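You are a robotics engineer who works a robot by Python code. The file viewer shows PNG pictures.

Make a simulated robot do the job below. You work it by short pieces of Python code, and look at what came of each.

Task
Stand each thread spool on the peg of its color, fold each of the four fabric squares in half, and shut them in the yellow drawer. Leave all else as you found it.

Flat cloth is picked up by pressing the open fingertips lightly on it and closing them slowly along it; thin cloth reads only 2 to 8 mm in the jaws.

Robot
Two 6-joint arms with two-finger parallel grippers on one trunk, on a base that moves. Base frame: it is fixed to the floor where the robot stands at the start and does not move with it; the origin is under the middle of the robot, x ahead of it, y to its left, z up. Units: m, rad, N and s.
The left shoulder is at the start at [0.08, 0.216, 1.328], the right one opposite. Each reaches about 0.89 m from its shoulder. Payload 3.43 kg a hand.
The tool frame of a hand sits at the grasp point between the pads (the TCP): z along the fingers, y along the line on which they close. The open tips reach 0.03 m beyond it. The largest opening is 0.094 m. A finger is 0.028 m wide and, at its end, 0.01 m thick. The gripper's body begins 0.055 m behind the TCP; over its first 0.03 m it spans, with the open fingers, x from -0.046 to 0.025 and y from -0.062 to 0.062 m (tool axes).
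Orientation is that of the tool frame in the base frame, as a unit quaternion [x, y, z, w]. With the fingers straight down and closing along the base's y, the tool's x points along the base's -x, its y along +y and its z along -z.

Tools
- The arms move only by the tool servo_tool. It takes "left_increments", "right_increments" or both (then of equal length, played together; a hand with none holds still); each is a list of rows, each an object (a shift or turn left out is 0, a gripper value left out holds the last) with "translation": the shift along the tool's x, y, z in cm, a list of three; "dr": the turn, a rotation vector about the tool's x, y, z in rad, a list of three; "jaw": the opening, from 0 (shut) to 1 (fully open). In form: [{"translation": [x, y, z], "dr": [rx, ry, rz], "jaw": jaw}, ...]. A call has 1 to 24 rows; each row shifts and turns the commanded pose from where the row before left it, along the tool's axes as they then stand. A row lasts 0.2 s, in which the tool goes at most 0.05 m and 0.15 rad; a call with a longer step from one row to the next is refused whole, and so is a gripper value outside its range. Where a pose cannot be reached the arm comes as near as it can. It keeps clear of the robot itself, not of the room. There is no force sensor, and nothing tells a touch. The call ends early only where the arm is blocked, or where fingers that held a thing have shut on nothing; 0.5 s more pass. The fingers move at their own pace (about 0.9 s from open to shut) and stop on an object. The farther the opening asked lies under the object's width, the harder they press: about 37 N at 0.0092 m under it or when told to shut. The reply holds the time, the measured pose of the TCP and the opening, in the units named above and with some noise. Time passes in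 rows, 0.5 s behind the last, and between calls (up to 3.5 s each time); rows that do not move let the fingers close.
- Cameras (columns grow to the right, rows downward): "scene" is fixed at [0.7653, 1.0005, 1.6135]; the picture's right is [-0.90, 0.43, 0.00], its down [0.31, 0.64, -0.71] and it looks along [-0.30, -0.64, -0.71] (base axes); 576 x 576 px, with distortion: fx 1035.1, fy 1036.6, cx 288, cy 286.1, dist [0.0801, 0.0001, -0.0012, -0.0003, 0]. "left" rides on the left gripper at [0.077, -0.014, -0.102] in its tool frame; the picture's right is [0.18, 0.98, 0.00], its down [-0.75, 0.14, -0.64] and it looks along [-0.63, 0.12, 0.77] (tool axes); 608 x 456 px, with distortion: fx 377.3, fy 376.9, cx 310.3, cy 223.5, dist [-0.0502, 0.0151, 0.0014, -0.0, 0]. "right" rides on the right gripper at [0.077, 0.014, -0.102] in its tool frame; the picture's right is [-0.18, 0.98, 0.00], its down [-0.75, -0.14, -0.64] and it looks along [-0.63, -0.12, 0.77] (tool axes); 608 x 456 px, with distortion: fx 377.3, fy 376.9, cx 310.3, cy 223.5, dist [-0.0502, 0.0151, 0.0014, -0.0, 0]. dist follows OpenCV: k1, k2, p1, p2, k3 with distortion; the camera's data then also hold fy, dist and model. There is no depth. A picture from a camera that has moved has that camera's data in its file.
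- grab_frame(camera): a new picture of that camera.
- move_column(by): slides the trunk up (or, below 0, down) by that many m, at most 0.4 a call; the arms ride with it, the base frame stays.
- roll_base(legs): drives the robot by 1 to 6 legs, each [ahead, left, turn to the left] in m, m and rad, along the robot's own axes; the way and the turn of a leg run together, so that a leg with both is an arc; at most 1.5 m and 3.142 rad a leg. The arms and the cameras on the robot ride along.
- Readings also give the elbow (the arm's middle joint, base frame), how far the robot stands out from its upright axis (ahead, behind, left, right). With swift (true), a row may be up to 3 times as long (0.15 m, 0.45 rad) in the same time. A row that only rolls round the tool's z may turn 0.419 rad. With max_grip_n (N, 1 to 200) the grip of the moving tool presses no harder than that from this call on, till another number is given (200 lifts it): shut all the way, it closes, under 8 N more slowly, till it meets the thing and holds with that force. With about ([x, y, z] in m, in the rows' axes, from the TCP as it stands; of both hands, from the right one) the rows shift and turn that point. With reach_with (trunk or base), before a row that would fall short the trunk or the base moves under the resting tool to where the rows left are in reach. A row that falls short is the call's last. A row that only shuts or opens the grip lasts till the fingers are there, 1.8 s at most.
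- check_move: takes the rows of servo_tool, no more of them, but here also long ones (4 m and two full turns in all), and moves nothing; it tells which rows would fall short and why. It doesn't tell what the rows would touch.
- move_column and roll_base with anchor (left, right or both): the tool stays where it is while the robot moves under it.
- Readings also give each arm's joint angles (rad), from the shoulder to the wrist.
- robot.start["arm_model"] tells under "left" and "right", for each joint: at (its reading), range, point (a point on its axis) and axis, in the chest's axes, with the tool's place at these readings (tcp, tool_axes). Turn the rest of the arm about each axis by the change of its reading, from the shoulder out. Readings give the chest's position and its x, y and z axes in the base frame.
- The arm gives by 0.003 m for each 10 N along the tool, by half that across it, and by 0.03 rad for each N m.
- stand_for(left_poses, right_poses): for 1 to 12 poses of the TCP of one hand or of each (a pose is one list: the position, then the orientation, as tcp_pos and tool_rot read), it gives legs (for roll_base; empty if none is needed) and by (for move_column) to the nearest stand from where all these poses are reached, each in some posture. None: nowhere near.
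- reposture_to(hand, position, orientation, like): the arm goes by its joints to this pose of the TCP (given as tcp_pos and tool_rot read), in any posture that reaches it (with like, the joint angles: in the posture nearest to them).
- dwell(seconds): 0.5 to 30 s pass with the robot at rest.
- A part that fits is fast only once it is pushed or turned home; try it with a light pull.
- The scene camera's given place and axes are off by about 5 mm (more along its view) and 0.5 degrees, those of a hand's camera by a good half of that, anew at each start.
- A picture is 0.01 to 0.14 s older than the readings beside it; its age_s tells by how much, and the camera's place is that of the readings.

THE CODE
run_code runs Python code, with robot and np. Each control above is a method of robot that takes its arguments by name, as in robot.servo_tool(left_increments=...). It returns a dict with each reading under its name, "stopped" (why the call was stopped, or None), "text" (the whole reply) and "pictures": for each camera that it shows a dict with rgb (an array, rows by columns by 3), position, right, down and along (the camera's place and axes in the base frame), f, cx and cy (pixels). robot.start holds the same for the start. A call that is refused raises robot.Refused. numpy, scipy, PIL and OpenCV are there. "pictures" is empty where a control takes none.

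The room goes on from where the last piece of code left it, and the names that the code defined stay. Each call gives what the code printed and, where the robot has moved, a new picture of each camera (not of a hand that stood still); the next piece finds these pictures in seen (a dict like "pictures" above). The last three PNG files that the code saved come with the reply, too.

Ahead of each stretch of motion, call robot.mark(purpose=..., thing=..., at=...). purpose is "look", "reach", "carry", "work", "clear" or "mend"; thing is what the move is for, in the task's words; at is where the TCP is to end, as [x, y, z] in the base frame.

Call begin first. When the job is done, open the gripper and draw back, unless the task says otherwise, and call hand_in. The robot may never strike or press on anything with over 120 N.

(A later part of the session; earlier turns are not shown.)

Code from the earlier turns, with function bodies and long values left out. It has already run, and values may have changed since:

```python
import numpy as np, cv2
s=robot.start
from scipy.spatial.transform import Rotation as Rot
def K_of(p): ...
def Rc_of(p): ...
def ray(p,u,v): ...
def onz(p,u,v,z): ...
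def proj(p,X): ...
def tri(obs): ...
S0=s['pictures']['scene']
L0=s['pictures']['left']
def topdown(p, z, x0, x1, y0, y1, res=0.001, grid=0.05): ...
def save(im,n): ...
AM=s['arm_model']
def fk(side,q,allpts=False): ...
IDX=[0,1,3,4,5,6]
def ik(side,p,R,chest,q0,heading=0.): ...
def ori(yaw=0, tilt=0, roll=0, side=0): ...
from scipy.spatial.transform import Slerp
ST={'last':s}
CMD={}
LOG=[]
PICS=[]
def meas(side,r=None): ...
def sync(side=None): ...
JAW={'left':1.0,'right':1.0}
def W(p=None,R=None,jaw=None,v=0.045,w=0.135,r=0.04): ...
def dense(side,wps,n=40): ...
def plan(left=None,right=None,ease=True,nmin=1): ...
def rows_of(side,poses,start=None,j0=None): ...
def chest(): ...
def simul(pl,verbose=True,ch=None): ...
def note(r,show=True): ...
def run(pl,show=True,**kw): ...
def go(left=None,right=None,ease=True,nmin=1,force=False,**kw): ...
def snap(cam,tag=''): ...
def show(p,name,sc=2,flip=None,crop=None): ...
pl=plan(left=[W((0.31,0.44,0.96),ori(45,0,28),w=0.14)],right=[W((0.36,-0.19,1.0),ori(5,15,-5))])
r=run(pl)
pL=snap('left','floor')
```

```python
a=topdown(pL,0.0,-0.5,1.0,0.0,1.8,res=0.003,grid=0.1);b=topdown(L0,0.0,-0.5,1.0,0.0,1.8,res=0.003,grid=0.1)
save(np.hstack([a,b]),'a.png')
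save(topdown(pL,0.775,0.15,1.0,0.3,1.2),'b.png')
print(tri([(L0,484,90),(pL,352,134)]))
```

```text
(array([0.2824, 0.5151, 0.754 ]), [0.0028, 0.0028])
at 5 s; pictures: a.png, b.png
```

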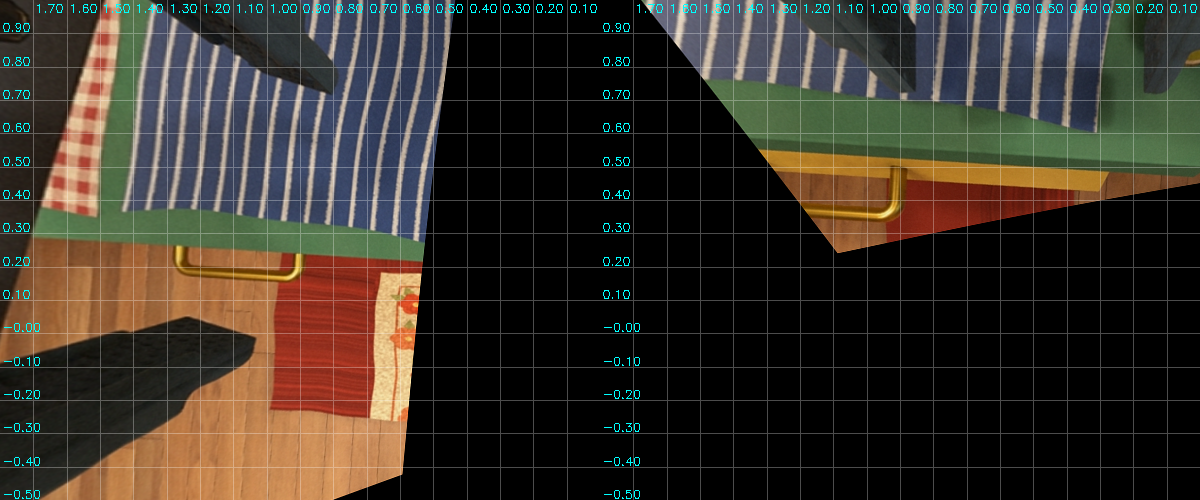

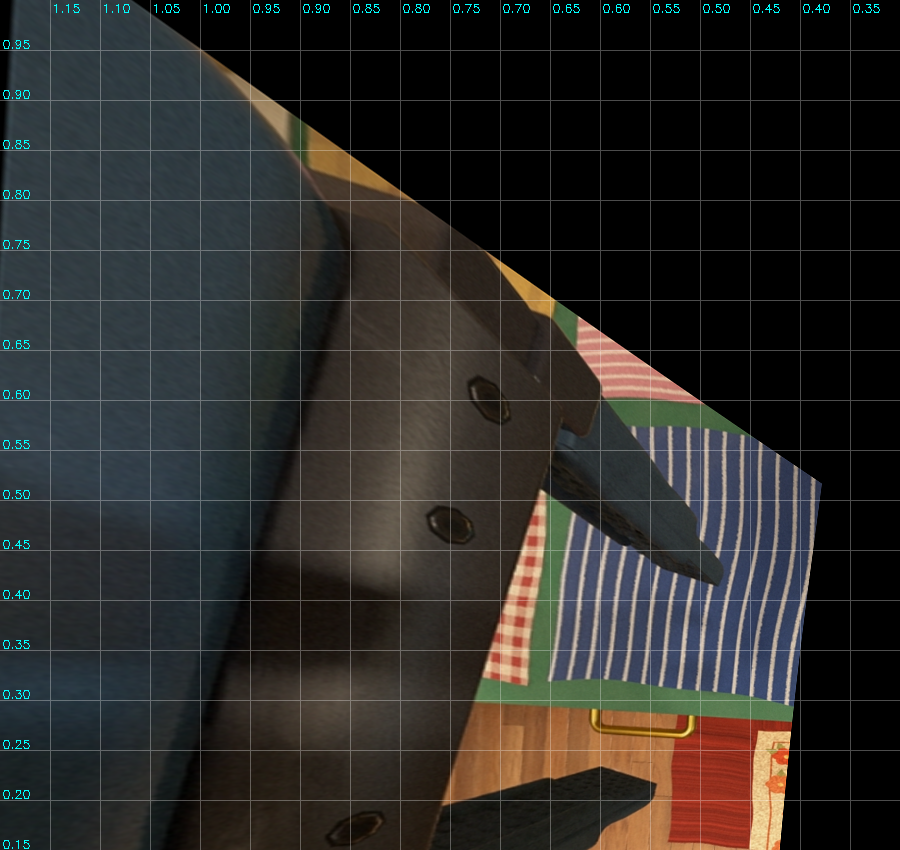

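```python
robot.mark(purpose='reach',thing='thread spools',at=[0.45,0.29,1.0])
sync()
pl=plan(left=[W((0.32,0.27,1.03),ori(8,14,-8),w=0.145)]);print(simul(pl))
run(pl)
pL2=snap('left','predrive')
r=note(robot.roll_base(legs=[[0.10,0.505,-0.06]]));print(r['text']);sync()
pL=snap('left','over');pR=snap('right','over');pS=snap('scene','over')
show(pL,'a.png',2,flip=True);show(pR,'b.png',2,flip=True)
```

```text
left rows 10 err 0.0000 margin 0.027 jump 0.09 q [ 0.24 -0.35  0.    2.5   0.03 -1.91 -0.23]
True
left t 7.0 tcp [0.3194 0.2693 1.0296] off mm [-0.6 -0.7 -0.4] rot off [ 0.008 -0.001  0.005] gap 0.094
t: 10.3
left_tcp_pos: [0.4509, 0.7432, 1.0297]
left_tool_rot: [0.034, 0.992, 0.016, 0.122]
left_finger_gap: 0.094
left_joint angles: [0.237, -0.353, 0.0, 2.503, 0.021, -1.906, -0.232]
left_elbow: [0.12, 0.69, 1.085]
right_tcp_pos: [0.4626, 0.2822, 1.0003]
right_tool_rot: [0.031, 0.991, 0.007, 0.129]
right_finger_gap: 0.094
right_joint angles: [-0.094, -0.29, 0.0, 2.356, -0.003, -1.81, 0.093]
right_elbow: [0.114, 0.274, 1.08]
trunk travel left (down, up): [-0.769, 0.071]
robot x, y, heading: [0.1142, 0.4959, -0.063]
stands out: [0.39, 0.37, 0.33, 0.34]
chest position: [0.1151, 0.4937, 1.4378]
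chest axes: [[0.998, -0.0631, 0.0002], [0.0631, 0.998, 0.0017], [-0.0003, -0.0017, 1.0]]
at 10 s; pictures: scene, right, left, a.png, b.png
```

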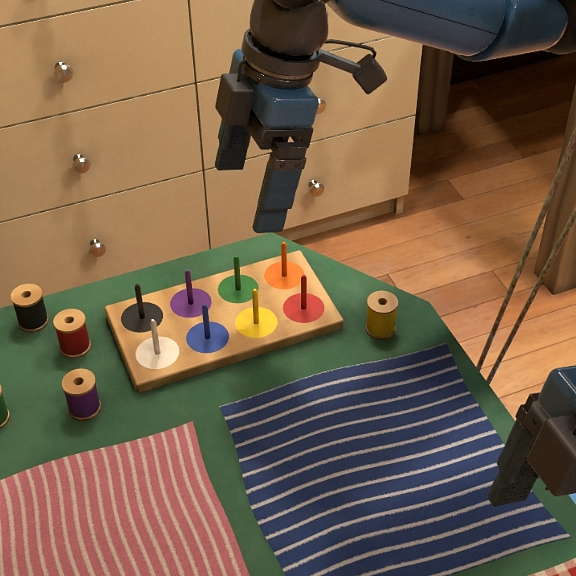

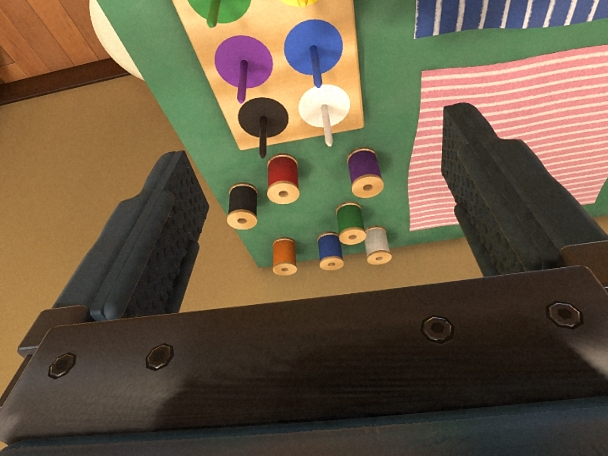

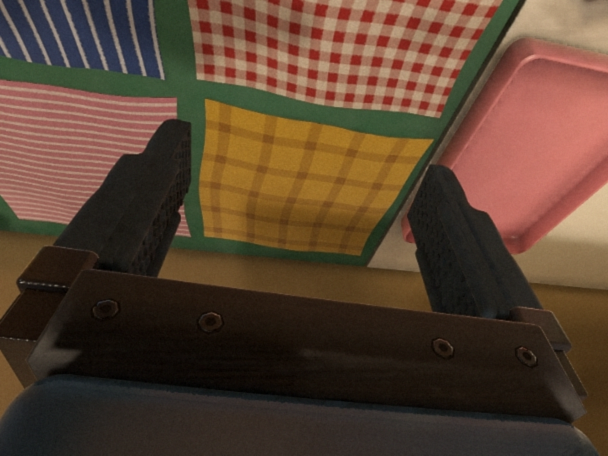

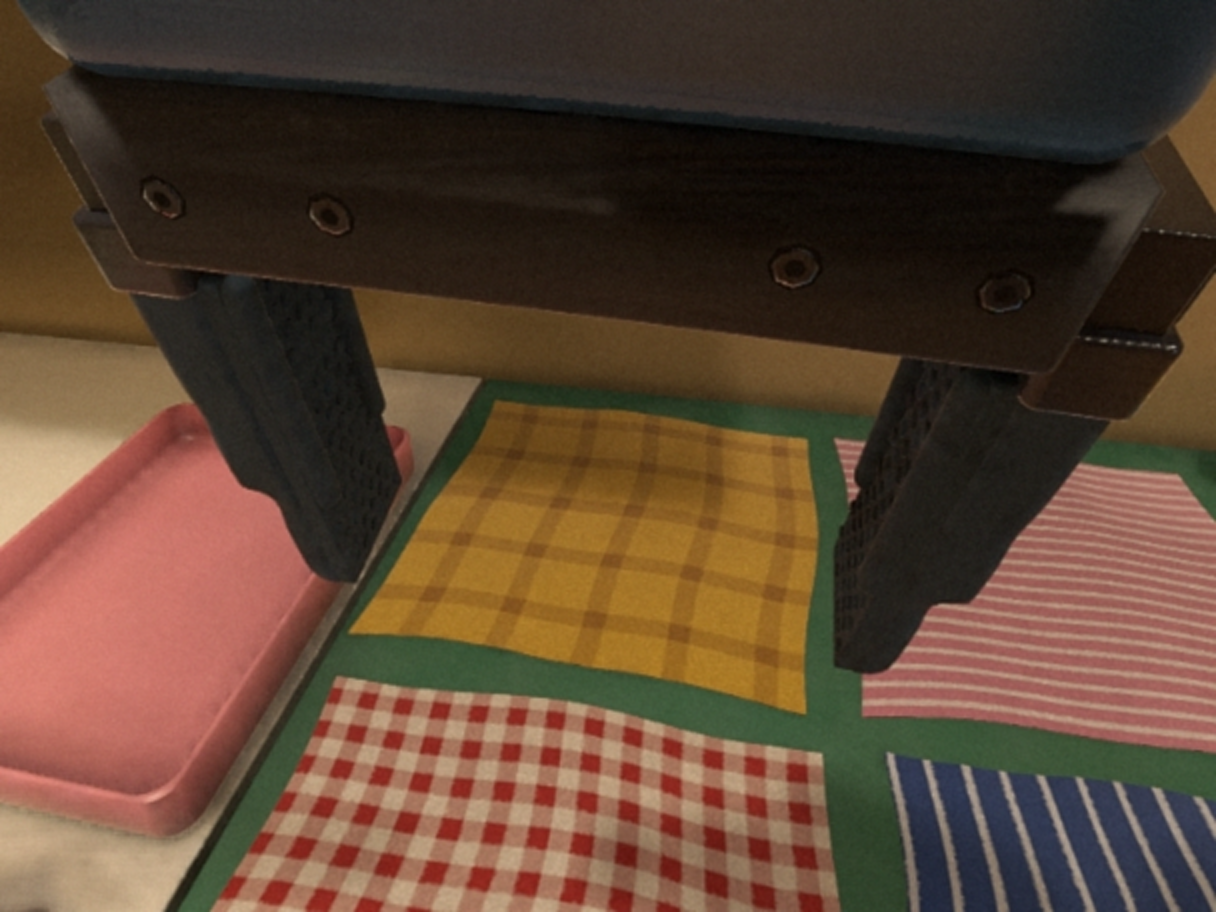

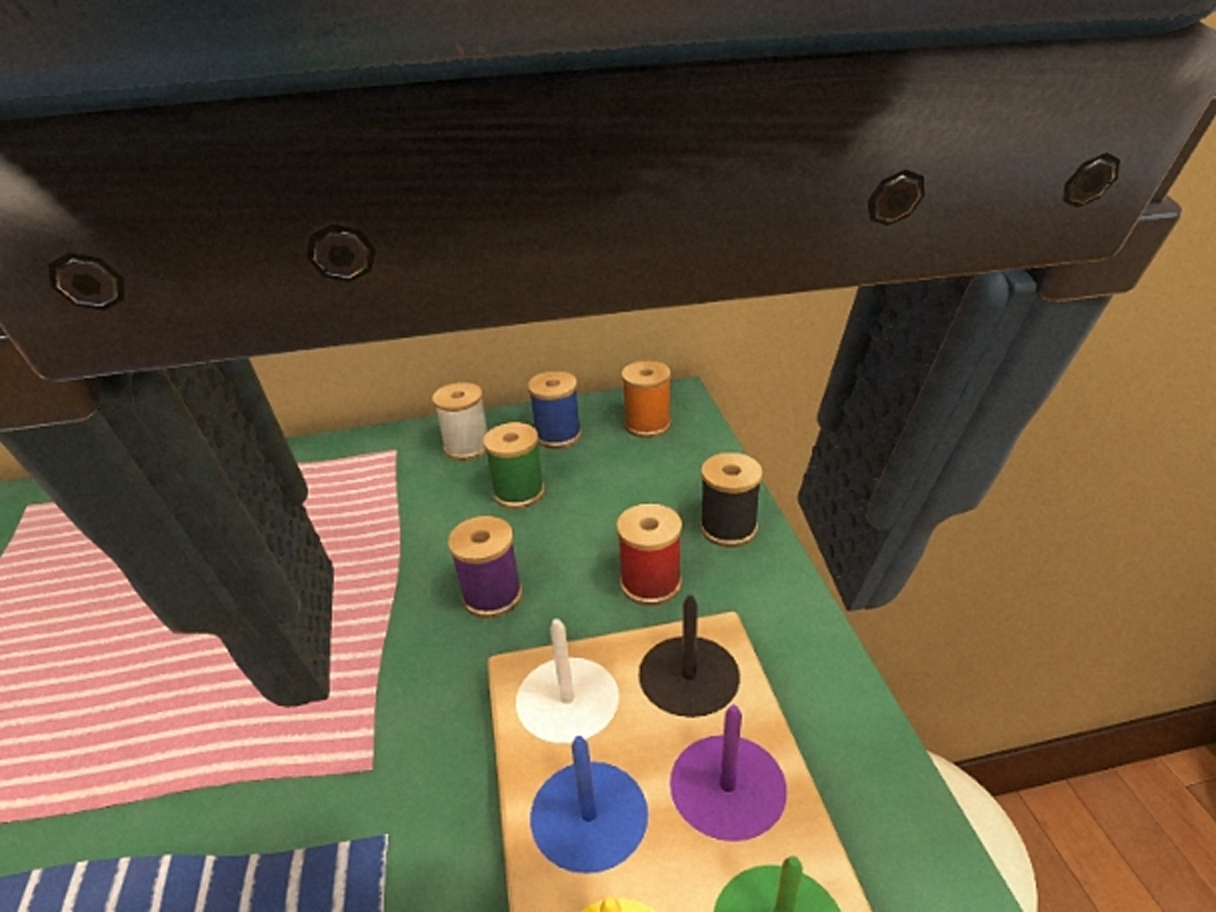

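```python
def avg(cam,tag='',n=4):
    ps=[]
    for i in range(n):
        ps.append(snap(cam,tag));PICS.pop()
    p=dict(ps[0]);p['rgb']=np.clip(np.mean([q['rgb'].astype(float) for q in ps],0)+0.5,0,255).astype(np.uint8)
    p['spread']=np.std([q['position'] for q in ps],0)
    for k in('position','right','down','along'): p[k]=np.mean([q[k] for q in ps],0)
    PICS.append(p);return p
def zoom(p,name,box,sc=5,pts=None,step=10,gain=1.0,lines=None):
    x0,y0,x1,y1=[int(v) for v in box];x0=max(x0,0);y0=max(y0,0)
    im=cv2.resize(p['rgb'][y0:y1,x0:x1],None,fx=sc,fy=sc,interpolation=cv2.INTER_CUBIC)
    if gain!=1: im=(255*(im/255.)**(1/gain)).astype(np.uint8)
    im=np.ascontiguousarray(im)
    T=lambda u,v:(int(round((u-x0+0.5)*sc-0.5)),int(round((v-y0+0.5)*sc-0.5)))
    for u in range((x0//step+1)*step,x1,step):
        a=T(u,y0)[0];cv2.line(im,(a,0),(a,8),(0,255,255),1);cv2.putText(im,str(u),(a-12,20),0,0.38,(0,255,255),1)
    for v in range((y0//step+1)*step,y1,step):
        a=T(x0,v)[1];cv2.line(im,(0,a),(8,a),(0,255,255),1);cv2.putText(im,str(v),(10,a+4),0,0.38,(0,255,255),1)
    if pts is not None:
        for u,v in pts: cv2.drawMarker(im,T(u,v),(0,255,255),cv2.MARKER_CROSS,9,1)
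    if lines is not None:
        for L in lines: cv2.polylines(im,[np.array([T(u,v) for u,v in L],np.int32)],False,(0,255,255),1)
    if name: save(im,name)
    return im
t0=ST['last']['t']
pR=avg('right','over');pS=avg('scene','over');pL=avg('left','over');print(pR['spread'],pR['t'],t0)
zoom(pR,'a.png',(185,0,405,290),4)
zoom(pS,'b.png',(0,230,230,440),5)
zoom(pS,'c.png',(190,225,410,370),5)
```

```text
[0. 0. 0.] None 10.3
at 10 s; pictures: a.png, b.png, c.png
```

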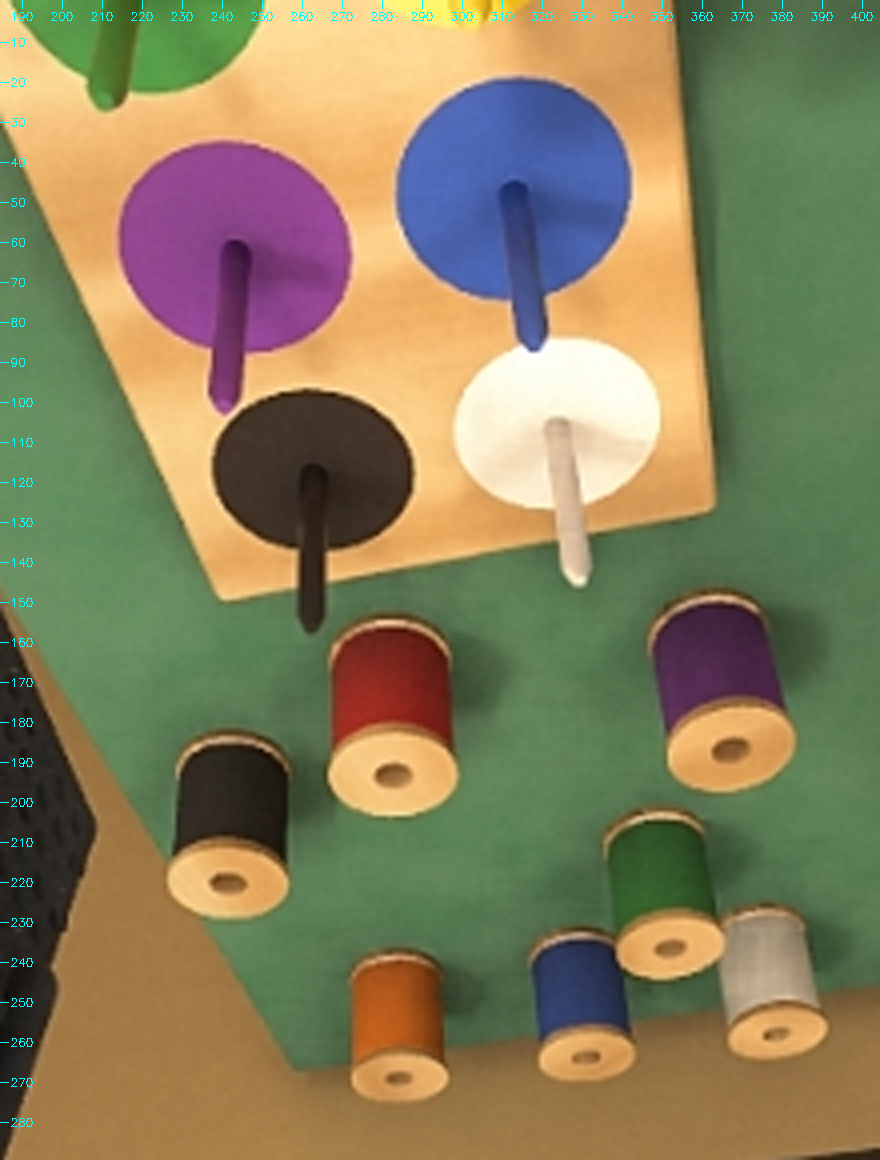

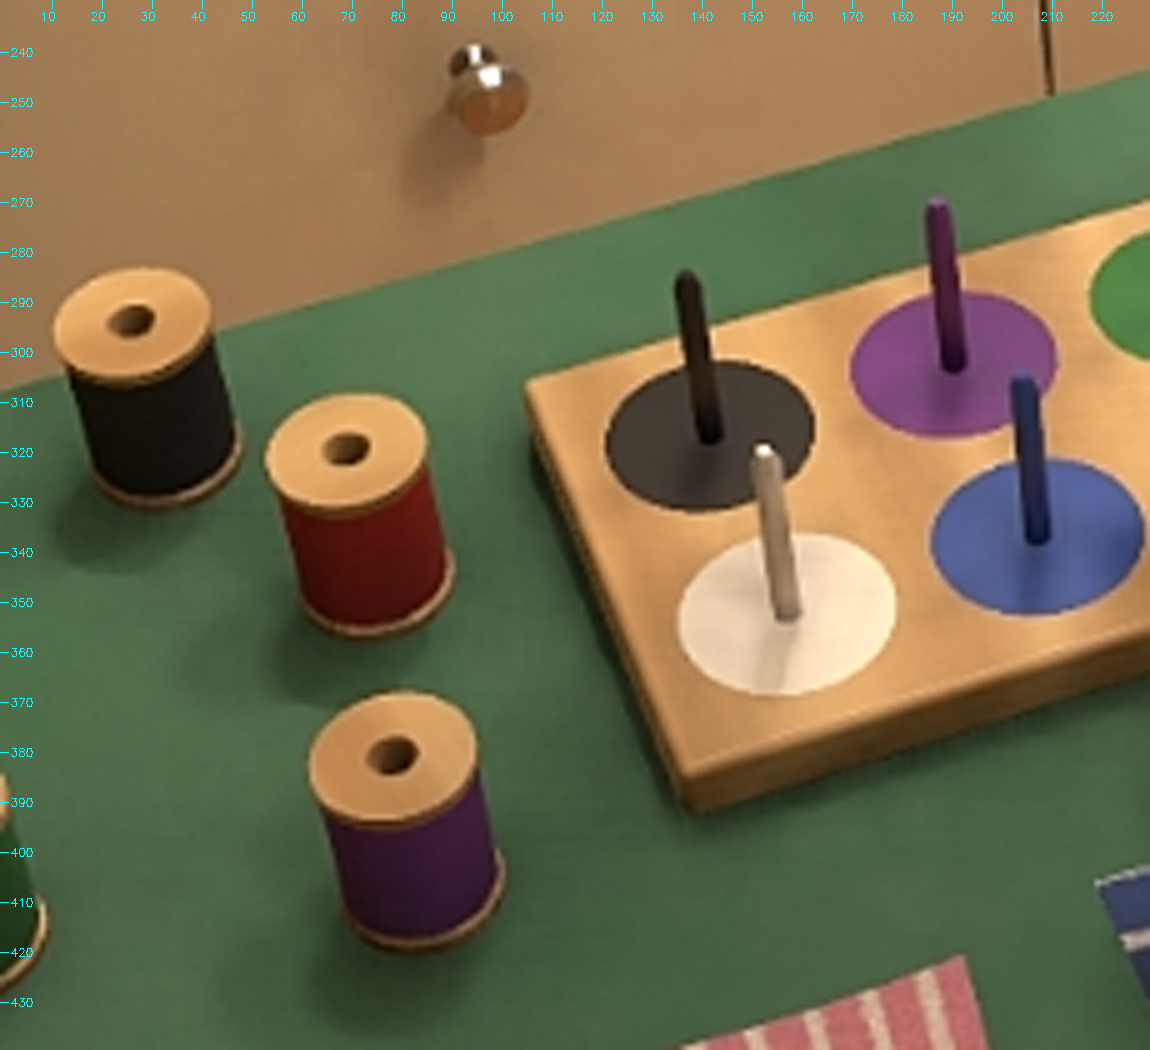

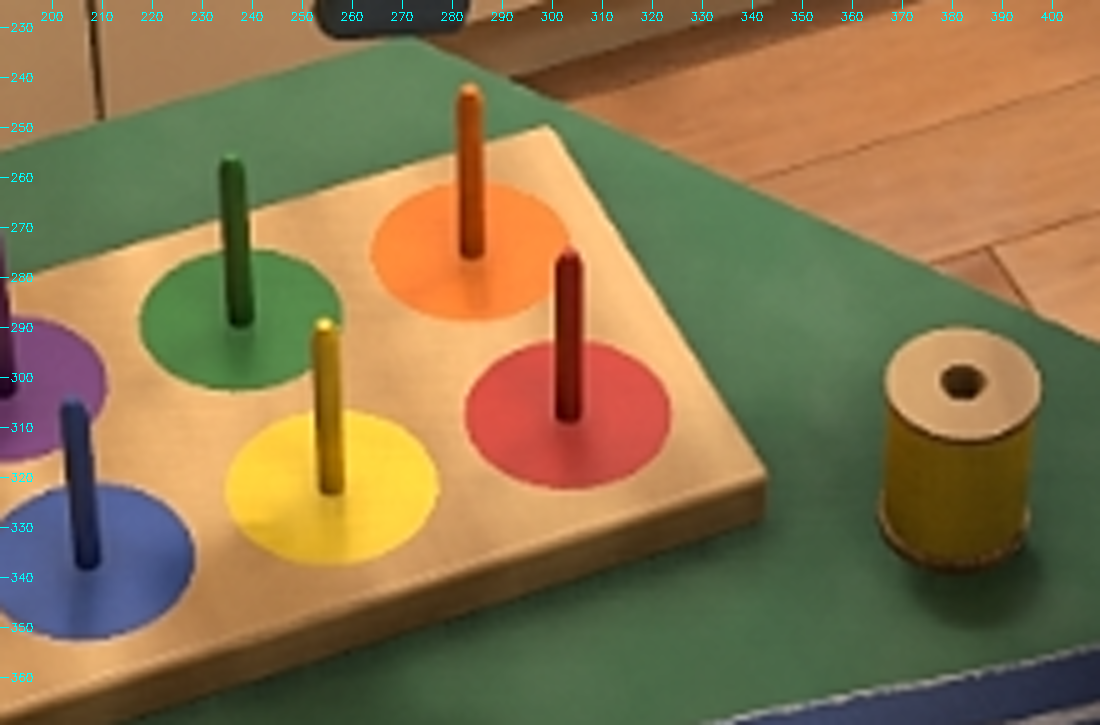

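```python
fR={'h_black':(241.7,220.3),'h_red':(282.9,193.3),'h_purple':(367.2,186.8),'h_green':(352.1,236.6),'h_white':(378.7,258.1),'h_blue':(331.1,263.9),'h_orange':(284.4,269.1),
    't_white':(328.9,145.5),'t_black':(262.4,157.0),'t_blue':(318.1,86.7),'t_purple':(240.9,102.2),'t_green':(210.9,26.0),
    'd_white':(323.9,105.9),'d_black':(262.8,117.3),'d_blue':(313.1,47.4),'d_purple':(243.5,62.0),'c_pink':(421,71),'c_blue':(414.5,38.3)}
fS={'h_black':(25.8,293.8),'h_red':(68.8,319.4),'h_purple':(78.0,380.6),'h_yellow':(382,301),
    't_black':(136.8,284.2),'t_white':(152.2,319),'t_purple':(187,269.8),'t_blue':(204,304.8),'t_green':(235.8,256),'t_orange':(283.6,242),'t_red':(303.2,274.6),'t_yellow':(254.4,288.8),
    'd_white':(157,352.2),'d_black':(141.6,316.7),'d_blue':(207.1,336.8),'d_purple':(190.3,302.3),'c_pink':(192.3,420.7),'c_blue':(218.8,405.7)}
for k in fR:
    if k in fS: print(k,*tri([(pR,*fR[k]),(pS,*fS[k])]))
```

```text
h_black [0.6827 0.1645 0.8171] [0.0063, 0.0063]
h_red [0.6529 0.2221 0.8171] [0.0055, 0.0055]
h_purple [0.6699 0.3091 0.8184] [0.0047, 0.0047]
t_white [0.58   0.2834 0.8409] [0.0043, 0.0043]
t_black [0.5765 0.2263 0.8395] [0.005, 0.005]
t_blue [0.524  0.2865 0.8385] [0.0035, 0.0035]
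t_purple [0.5203 0.2287 0.8382] [0.0042, 0.0042]
t_green [0.4634 0.2305 0.8355] [0.0032, 0.0032]
d_white [0.5795 0.2836 0.7887] [0.0037, 0.0037]
d_black [0.5762 0.2258 0.7874] [0.0042, 0.0042]
d_blue [0.5228 0.2863 0.7873] [0.0027, 0.0027]
d_purple [0.5195 0.2282 0.7859] [0.0033, 0.0033]
c_pink [0.5769 0.3755 0.776 ] [0.0032, 0.0032]
c_blue [0.5447 0.37   0.7755] [0.0023, 0.0023]
at 10 s; pictures: none, as the robot has not moved
```

```python
def plane_in_base(p,a,b,base):
    o,d1=ray(p,*a);_,d2=ray(p,*b);n=np.cross(d1,d2);n/=np.linalg.norm(n)
    Rb=Rot.from_euler('z',base[2]).as_matrix();return Rb.T@n,(Rb.T@n)@(Rb.T@(o-np.array([base[0],base[1],0])))
for A,B in [(((333,258),(398,0)),((478,378),(576,128))),(((338,257),(430,0)),((488,383),(576,193)))]:
    n1,c1=plane_in_base(S0,*A,(0,0,0));n2,c2=plane_in_base(pS,*B,(0.1142,0.4959,-0.063))
    for z in(0.3,0.5,0.77,1.0):
        print(z,np.linalg.solve(np.array([n1[:2],n2[:2]]),[c1-n1[2]*z,c2-n2[2]*z]))
for k in fR:
    if k[0]=='h': print(k,onz(pR,*fR[k],0.817))
print('wall',onz(pR,259,267,0.773),onz(pR,404,245.5,0.773),onz(pL,366,267,0.773),onz(pL,0,232,0.773))
save(topdown(pL,0.773,0.4,1.05,0.3,1.3),'a.png')
save(topdown(pR,0.773,0.4,1.05,0.0,0.8),'b.png')
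ch=np.array([0.175,0.49,1.36])
for p in [(0.335,0.345,0.81),(0.335,0.345,0.89),(0.40,0.235,0.89),(0.40,0.29,0.82),(0.82,0.19,0.81),(0.83,0.33,0.81),(0.81,0.33,0.89)]:
    print(p,ik('right',p,ori(-3.6,18),ch,ST['last']['right_joint angles'],-0.063))
```

```text
0.3 [ 0.1843 -0.0919]
0.5 [ 0.1291 -0.1157]
0.77 [ 0.0545 -0.1479]
1.0 [-0.009  -0.1753]
0.3 [ 0.1914 -0.0877]
0.5 [ 0.0779 -0.1514]
0.77 [-0.0752 -0.2373]
1.0 [-0.2057 -0.3105]
h_black [0.6899 0.1577 0.817 ]
h_red [0.6588 0.2172 0.817 ]
h_purple [0.6768 0.3059 0.817 ]
h_green [0.7678 0.2757 0.817 ]
h_white [0.8354 0.3036 0.817 ]
h_blue [0.8276 0.2365 0.817 ]
h_orange [0.8186 0.1702 0.817 ]
wall [0.8737 0.1113 0.773 ] [0.8892 0.3464 0.773 ] [0.932  0.8994 0.773 ] [0.8967 0.2861 0.773 ]
(0.335, 0.345, 0.81) (array([-1.2648, -0.7743,  0.    ,  2.2394, -0.3049, -1.3768,  1.3105]), 7.792542175710247e-09)
(0.335, 0.345, 0.89) (array([-1.2647, -0.8019,  0.    ,  2.4991, -0.2991, -1.5985,  1.2413]), 4.605396994987825e-13)
(0.4, 0.235, 0.89) (array([ 0.2477, -0.7457,  0.    ,  2.4828,  0.0765, -1.4326, -0.2468]), 3.862414161711292e-12)
(0.4, 0.29, 0.82) (array([-0.3112, -0.7387,  0.    ,  2.2608, -0.1008, -1.2241,  0.331 ]), 4.871083657058713e-13)
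(0.82, 0.19, 0.81) (array([ 0.0828,  0.5002,  0.    ,  1.0136,  0.0274, -1.2009, -0.0889]), 2.5562686593223817e-11)
(0.83, 0.33, 0.81) (array([-0.1847,  0.5326,  0.    ,  0.9593, -0.0613, -1.1836,  0.1987]), 2.78942921866424e-10)
(0.81, 0.33, 0.89) (array([-0.1894,  0.453 ,  0.    ,  1.3413, -0.0584, -1.4858,  0.1851]), 1.6817689876550025e-10)
at 10 s; pictures: a.png, b.png
```

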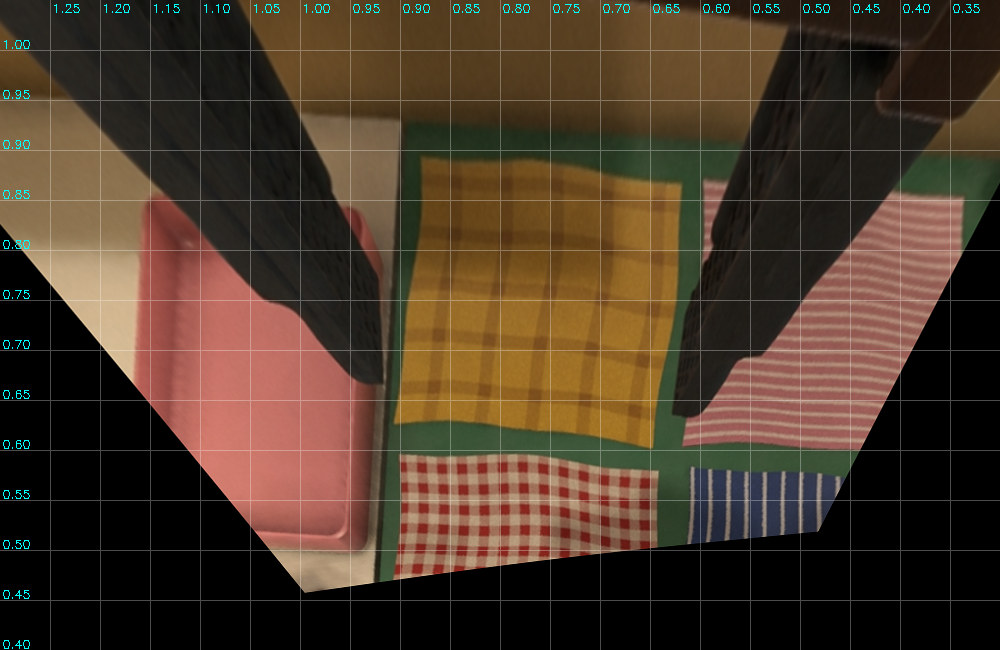

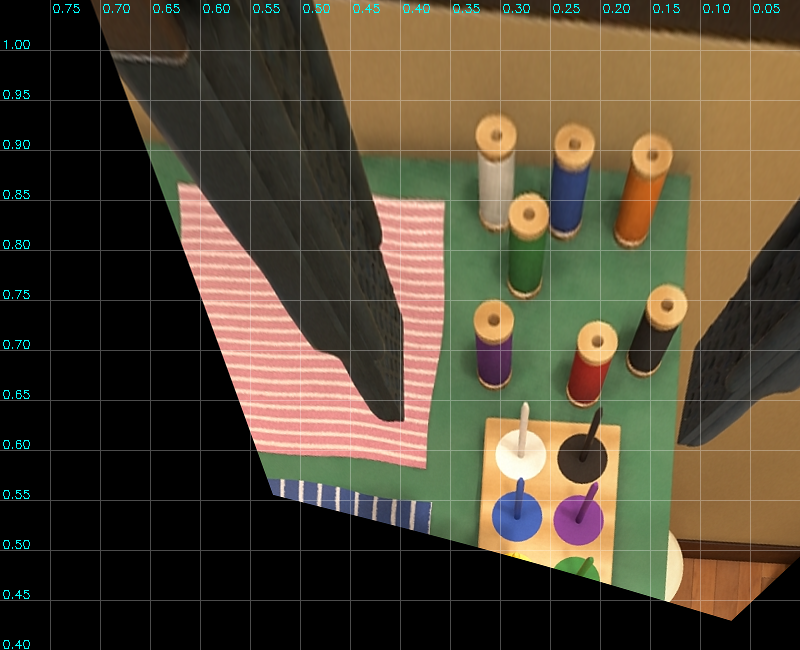

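```python
robot.mark(purpose='reach',thing='thread spools',at=[0.515,0.28,0.925])
r=note(robot.roll_base(legs=[[0.053,0.0,0.0]]));print(r['robot x, y, heading'],r['stopped'])
pR1=avg('right','over1');pL1=avg('left','over1')
r=note(robot.move_column(by=-0.075));print(r['text']);sync()
pR2=avg('right','over2');pL2b=avg('left','over2');pS2=avg('scene','over2')
show(pR2,'a.png',2)
```

```text
STOPPED: t: 14.4
left_tcp_pos: [0.4802, 0.7434, 1.0289]
left_tool_rot: [0.033, 0.992, 0.016, 0.121]
left_finger_gap: 0.094
left_joint angles: [0.237, -0.353, 0.0, 2.503, 0.021, -1.906, -0.232]
left_elbow: [0.148, 0.689, 1.085]
right_tcp_pos: [0.4921, 0.2824, 1.0002]
right_tool_rot: [0.032, 0.991, 0.006, 0.128]
right_finger_gap: 0.094
right_joint angles: [-0.094, -0.29, 0.0, 2.356, -0.003, -1.81, 0.093]
right_elbow: [0.142, 0.272, 1.08]
trunk travel left (down, up): [-0.769, 0.071]
robot x, y, heading: [0.146, 0.4939, -0.065]
stands out: [0.39, 0.36, 0.33, 0.34]
chest position: [0.1449, 0.4944, 1.4378]
chest axes: [[0.998, -0.0625, -0.0007], [0.0625, 0.998, 0.0], [0.0007, -0.0001, 1.0]]
stopped in leg 1: the robot was blocked; the commanded pose is now the measured one
[0.146, 0.4939, -0.065] stopped in leg 1: the robot was blocked; the commanded pose is now the measured one
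t: 15.8
left_tcp_pos: [0.4794, 0.7435, 0.9543]
left_tool_rot: [0.033, 0.992, 0.016, 0.122]
left_finger_gap: 0.094
left_joint angles: [0.237, -0.353, 0.0, 2.505, 0.021, -1.906, -0.232]
left_elbow: [0.148, 0.689, 1.01]
right_tcp_pos: [0.4917, 0.2825, 0.9261]
right_tool_rot: [0.032, 0.991, 0.006, 0.129]
right_finger_gap: 0.094
right_joint angles: [-0.094, -0.288, 0.0, 2.358, -0.003, -1.81, 0.093]
right_elbow: [0.143, 0.272, 1.005]
trunk travel left (down, up): [-0.694, 0.146]
robot x, y, heading: [0.146, 0.4939, -0.065]
stands out: [0.39, 0.36, 0.33, 0.34]
chest position: [0.144, 0.4945, 1.363]
chest axes: [[0.998, -0.0625, -0.0001], [0.0625, 0.998, 0.0], [0.0001, 0.0, 1.0]]
at 16 s; pictures: scene, right, left, a.png
```

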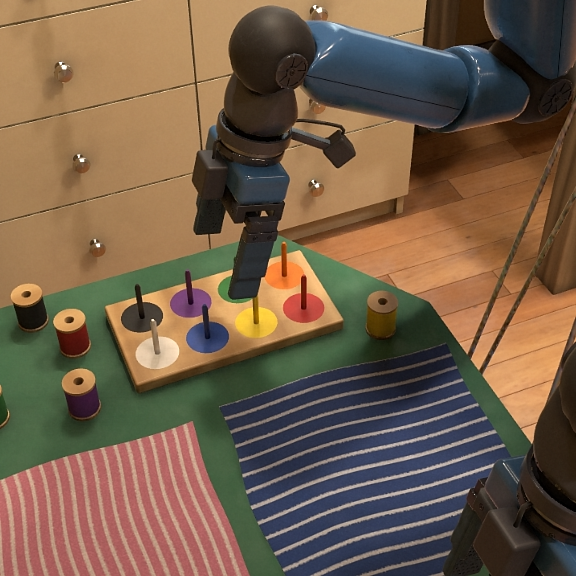

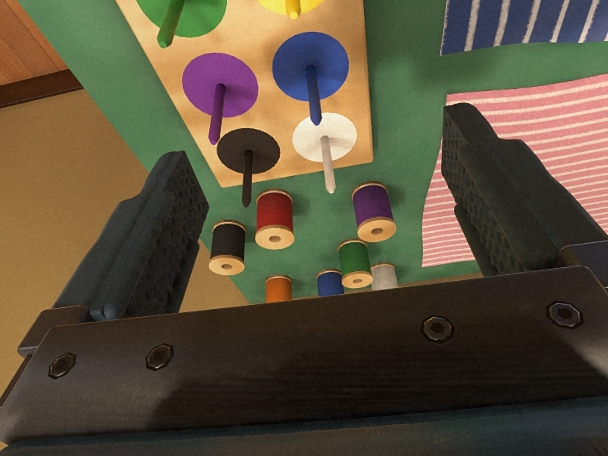

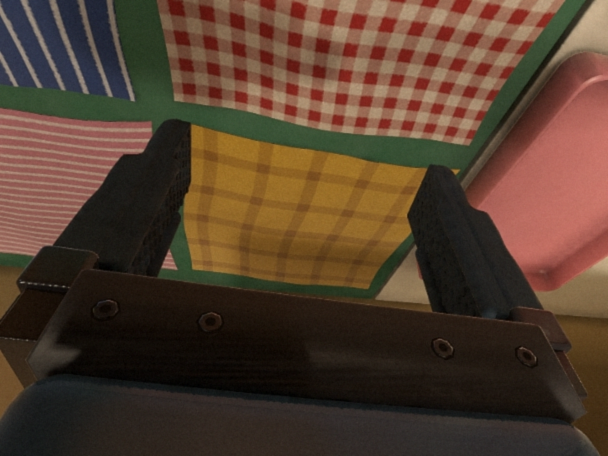

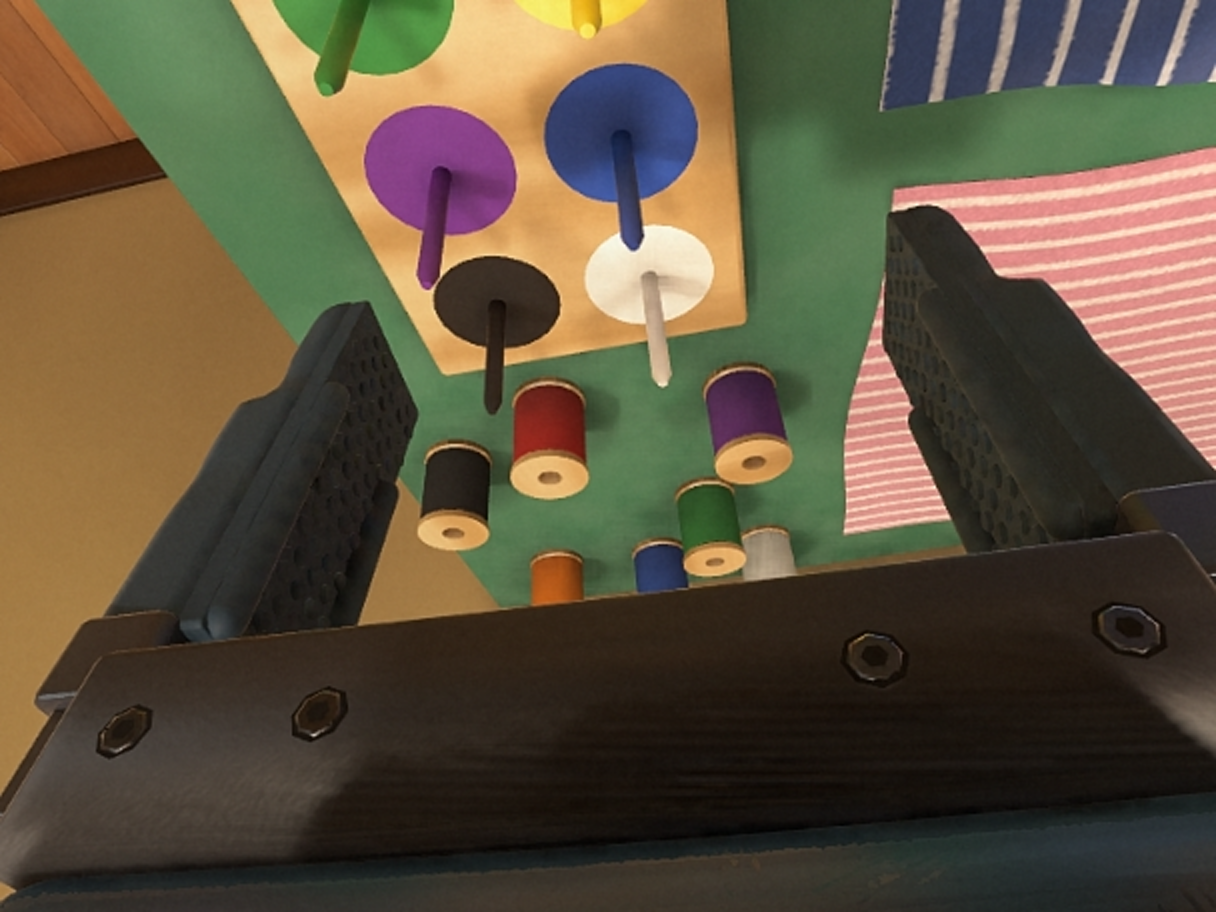

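```python
a=zoom(pS,None,(440,60,576,460),3,step=20,gain=1.3);b=zoom(pS2,None,(440,60,576,460),3,step=20,gain=1.3)
save(np.hstack([a,b]),'a.png')
```

```text
at 16 s; pictures: a.png
```

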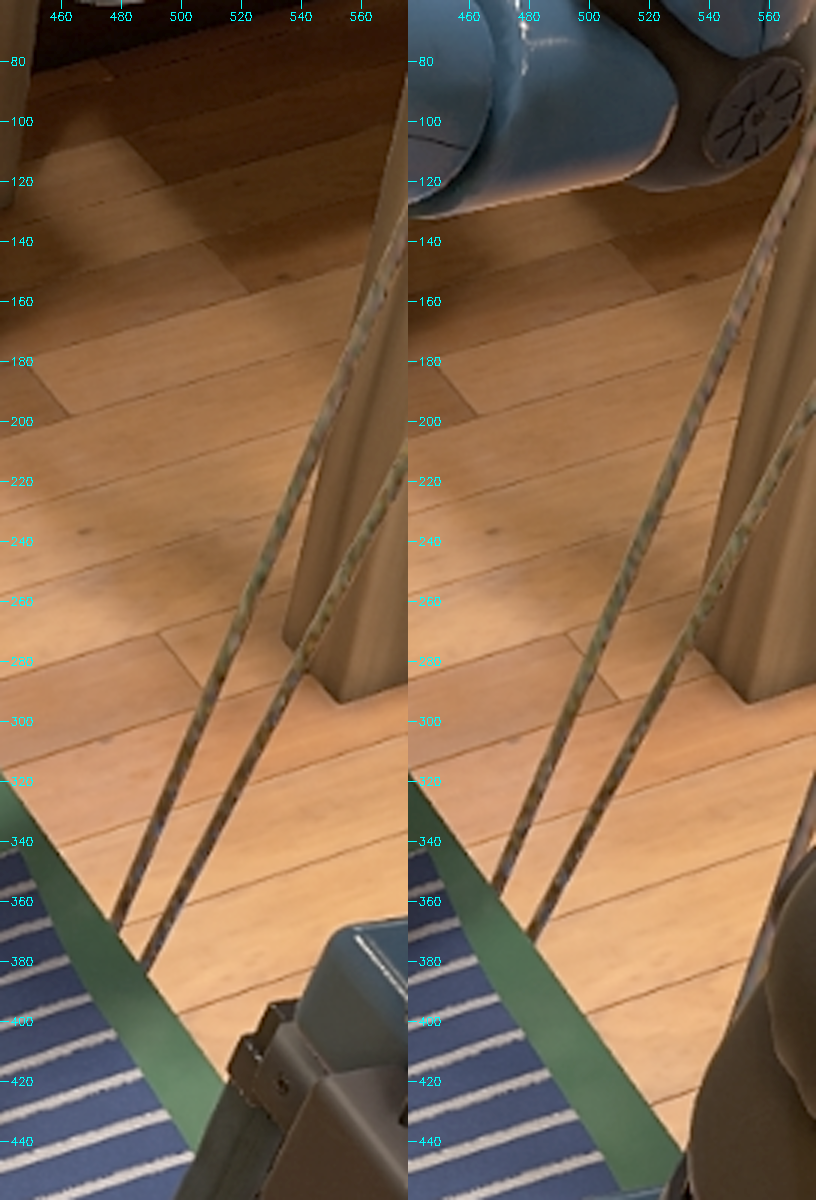

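```python
print('legs behind',onz(pS,554,293,0),onz(pS,441,130,0))
from scipy.ndimage import map_coordinates
COL=['black','purple','green','orange','white','blue','yellow','red']
GRID={'black':(1.5,-.5),'purple':(.5,-.5),'green':(-.5,-.5),'orange':(-1.5,-.5),'white':(1.5,.5),'blue':(.5,.5),'yellow':(-.5,.5),'red':(-1.5,.5)}
CAL={'scene':np.zeros(6),'left':np.zeros(6),'right':np.zeros(6)}
def cam(p,cal=None,ex=None):
    # corrected camera: offsets in the camera's own axes (t, rotvec)
    c=(CAL[p['cam']] if cal is None else cal);R=Rc_of(p);o=np.array(p['position'])+R@c[:3];R=R@Rot.from_rotvec(c[3:]).as_matrix()
    e=p.get('ex') if ex is None else ex
    if e is not None: o=o+e[:3];R=Rot.from_rotvec(e[3:]).as_matrix()@R
    q=dict(p);q['position']=o;q['right'],q['down'],q['along']=R.T;return q
def fproj(q,X):
    R=np.stack([q['right'],q['down'],q['along']],1);Xc=(np.atleast_2d(X)-q['position'])@R
    a=Xc[:,0]/Xc[:,2];b=Xc[:,1]/Xc[:,2];r2=a*a+b*b;k1,k2,p1,p2,k3=q['dist'];f=1+k1*r2+k2*r2*r2
    return np.stack([(a*f+2*p1*a*b+p2*(r2+2*a*a))*q['f']+q['cx'],(b*f+p1*(r2+2*b*b)+2*p2*a*b)*q['fy']+q['cy']],1)
M=dict(bx=0.497,by=0.255,byaw=-0.05,pitch=0.057,pitchy=0.057,zb=0.787,rd=0.0235,hp=0.051,zt=0.773,hs=0.044,rs=0.016,rh=0.0046)
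SP={'black':[0.688,0.16],'red':[0.657,0.218],'purple':[0.675,0.307],'green':[0.766,0.276],'white':[0.834,0.304],'blue':[0.826,0.237],'orange':[0.817,0.171],'yellow':[0.345,0.345]}
def pegxy(c,m=None):
    m=m or M;i,j=GRID[c];cs,sn=np.cos(m['byaw']),np.sin(m['byaw']);a=i*m['pitch'];b=j*m['pitchy']
    return np.array([m['bx']+cs*a-sn*b,m['by']+sn*a+cs*b])
def point(k,m=None,sp=None):
    m=m or M;sp=sp or SP;t,c=k.split('_')
    if t=='d': return np.r_[pegxy(c,m),m['zb']]
    if t=='t': return np.r_[pegxy(c,m),m['zb']+m['hp']]
    if t=='h': return np.r_[sp[c],m['zt']+m['hs']]
zoom(pR2,'a.png',(130,0,410,300),4)
zoom(pR1,'b.png',(170,0,410,300),4)
```

```text
legs behind [-0.4417 -0.1821  0.    ] [-0.5295 -0.7929  0.    ]
at 16 s; pictures: a.png, b.png
```

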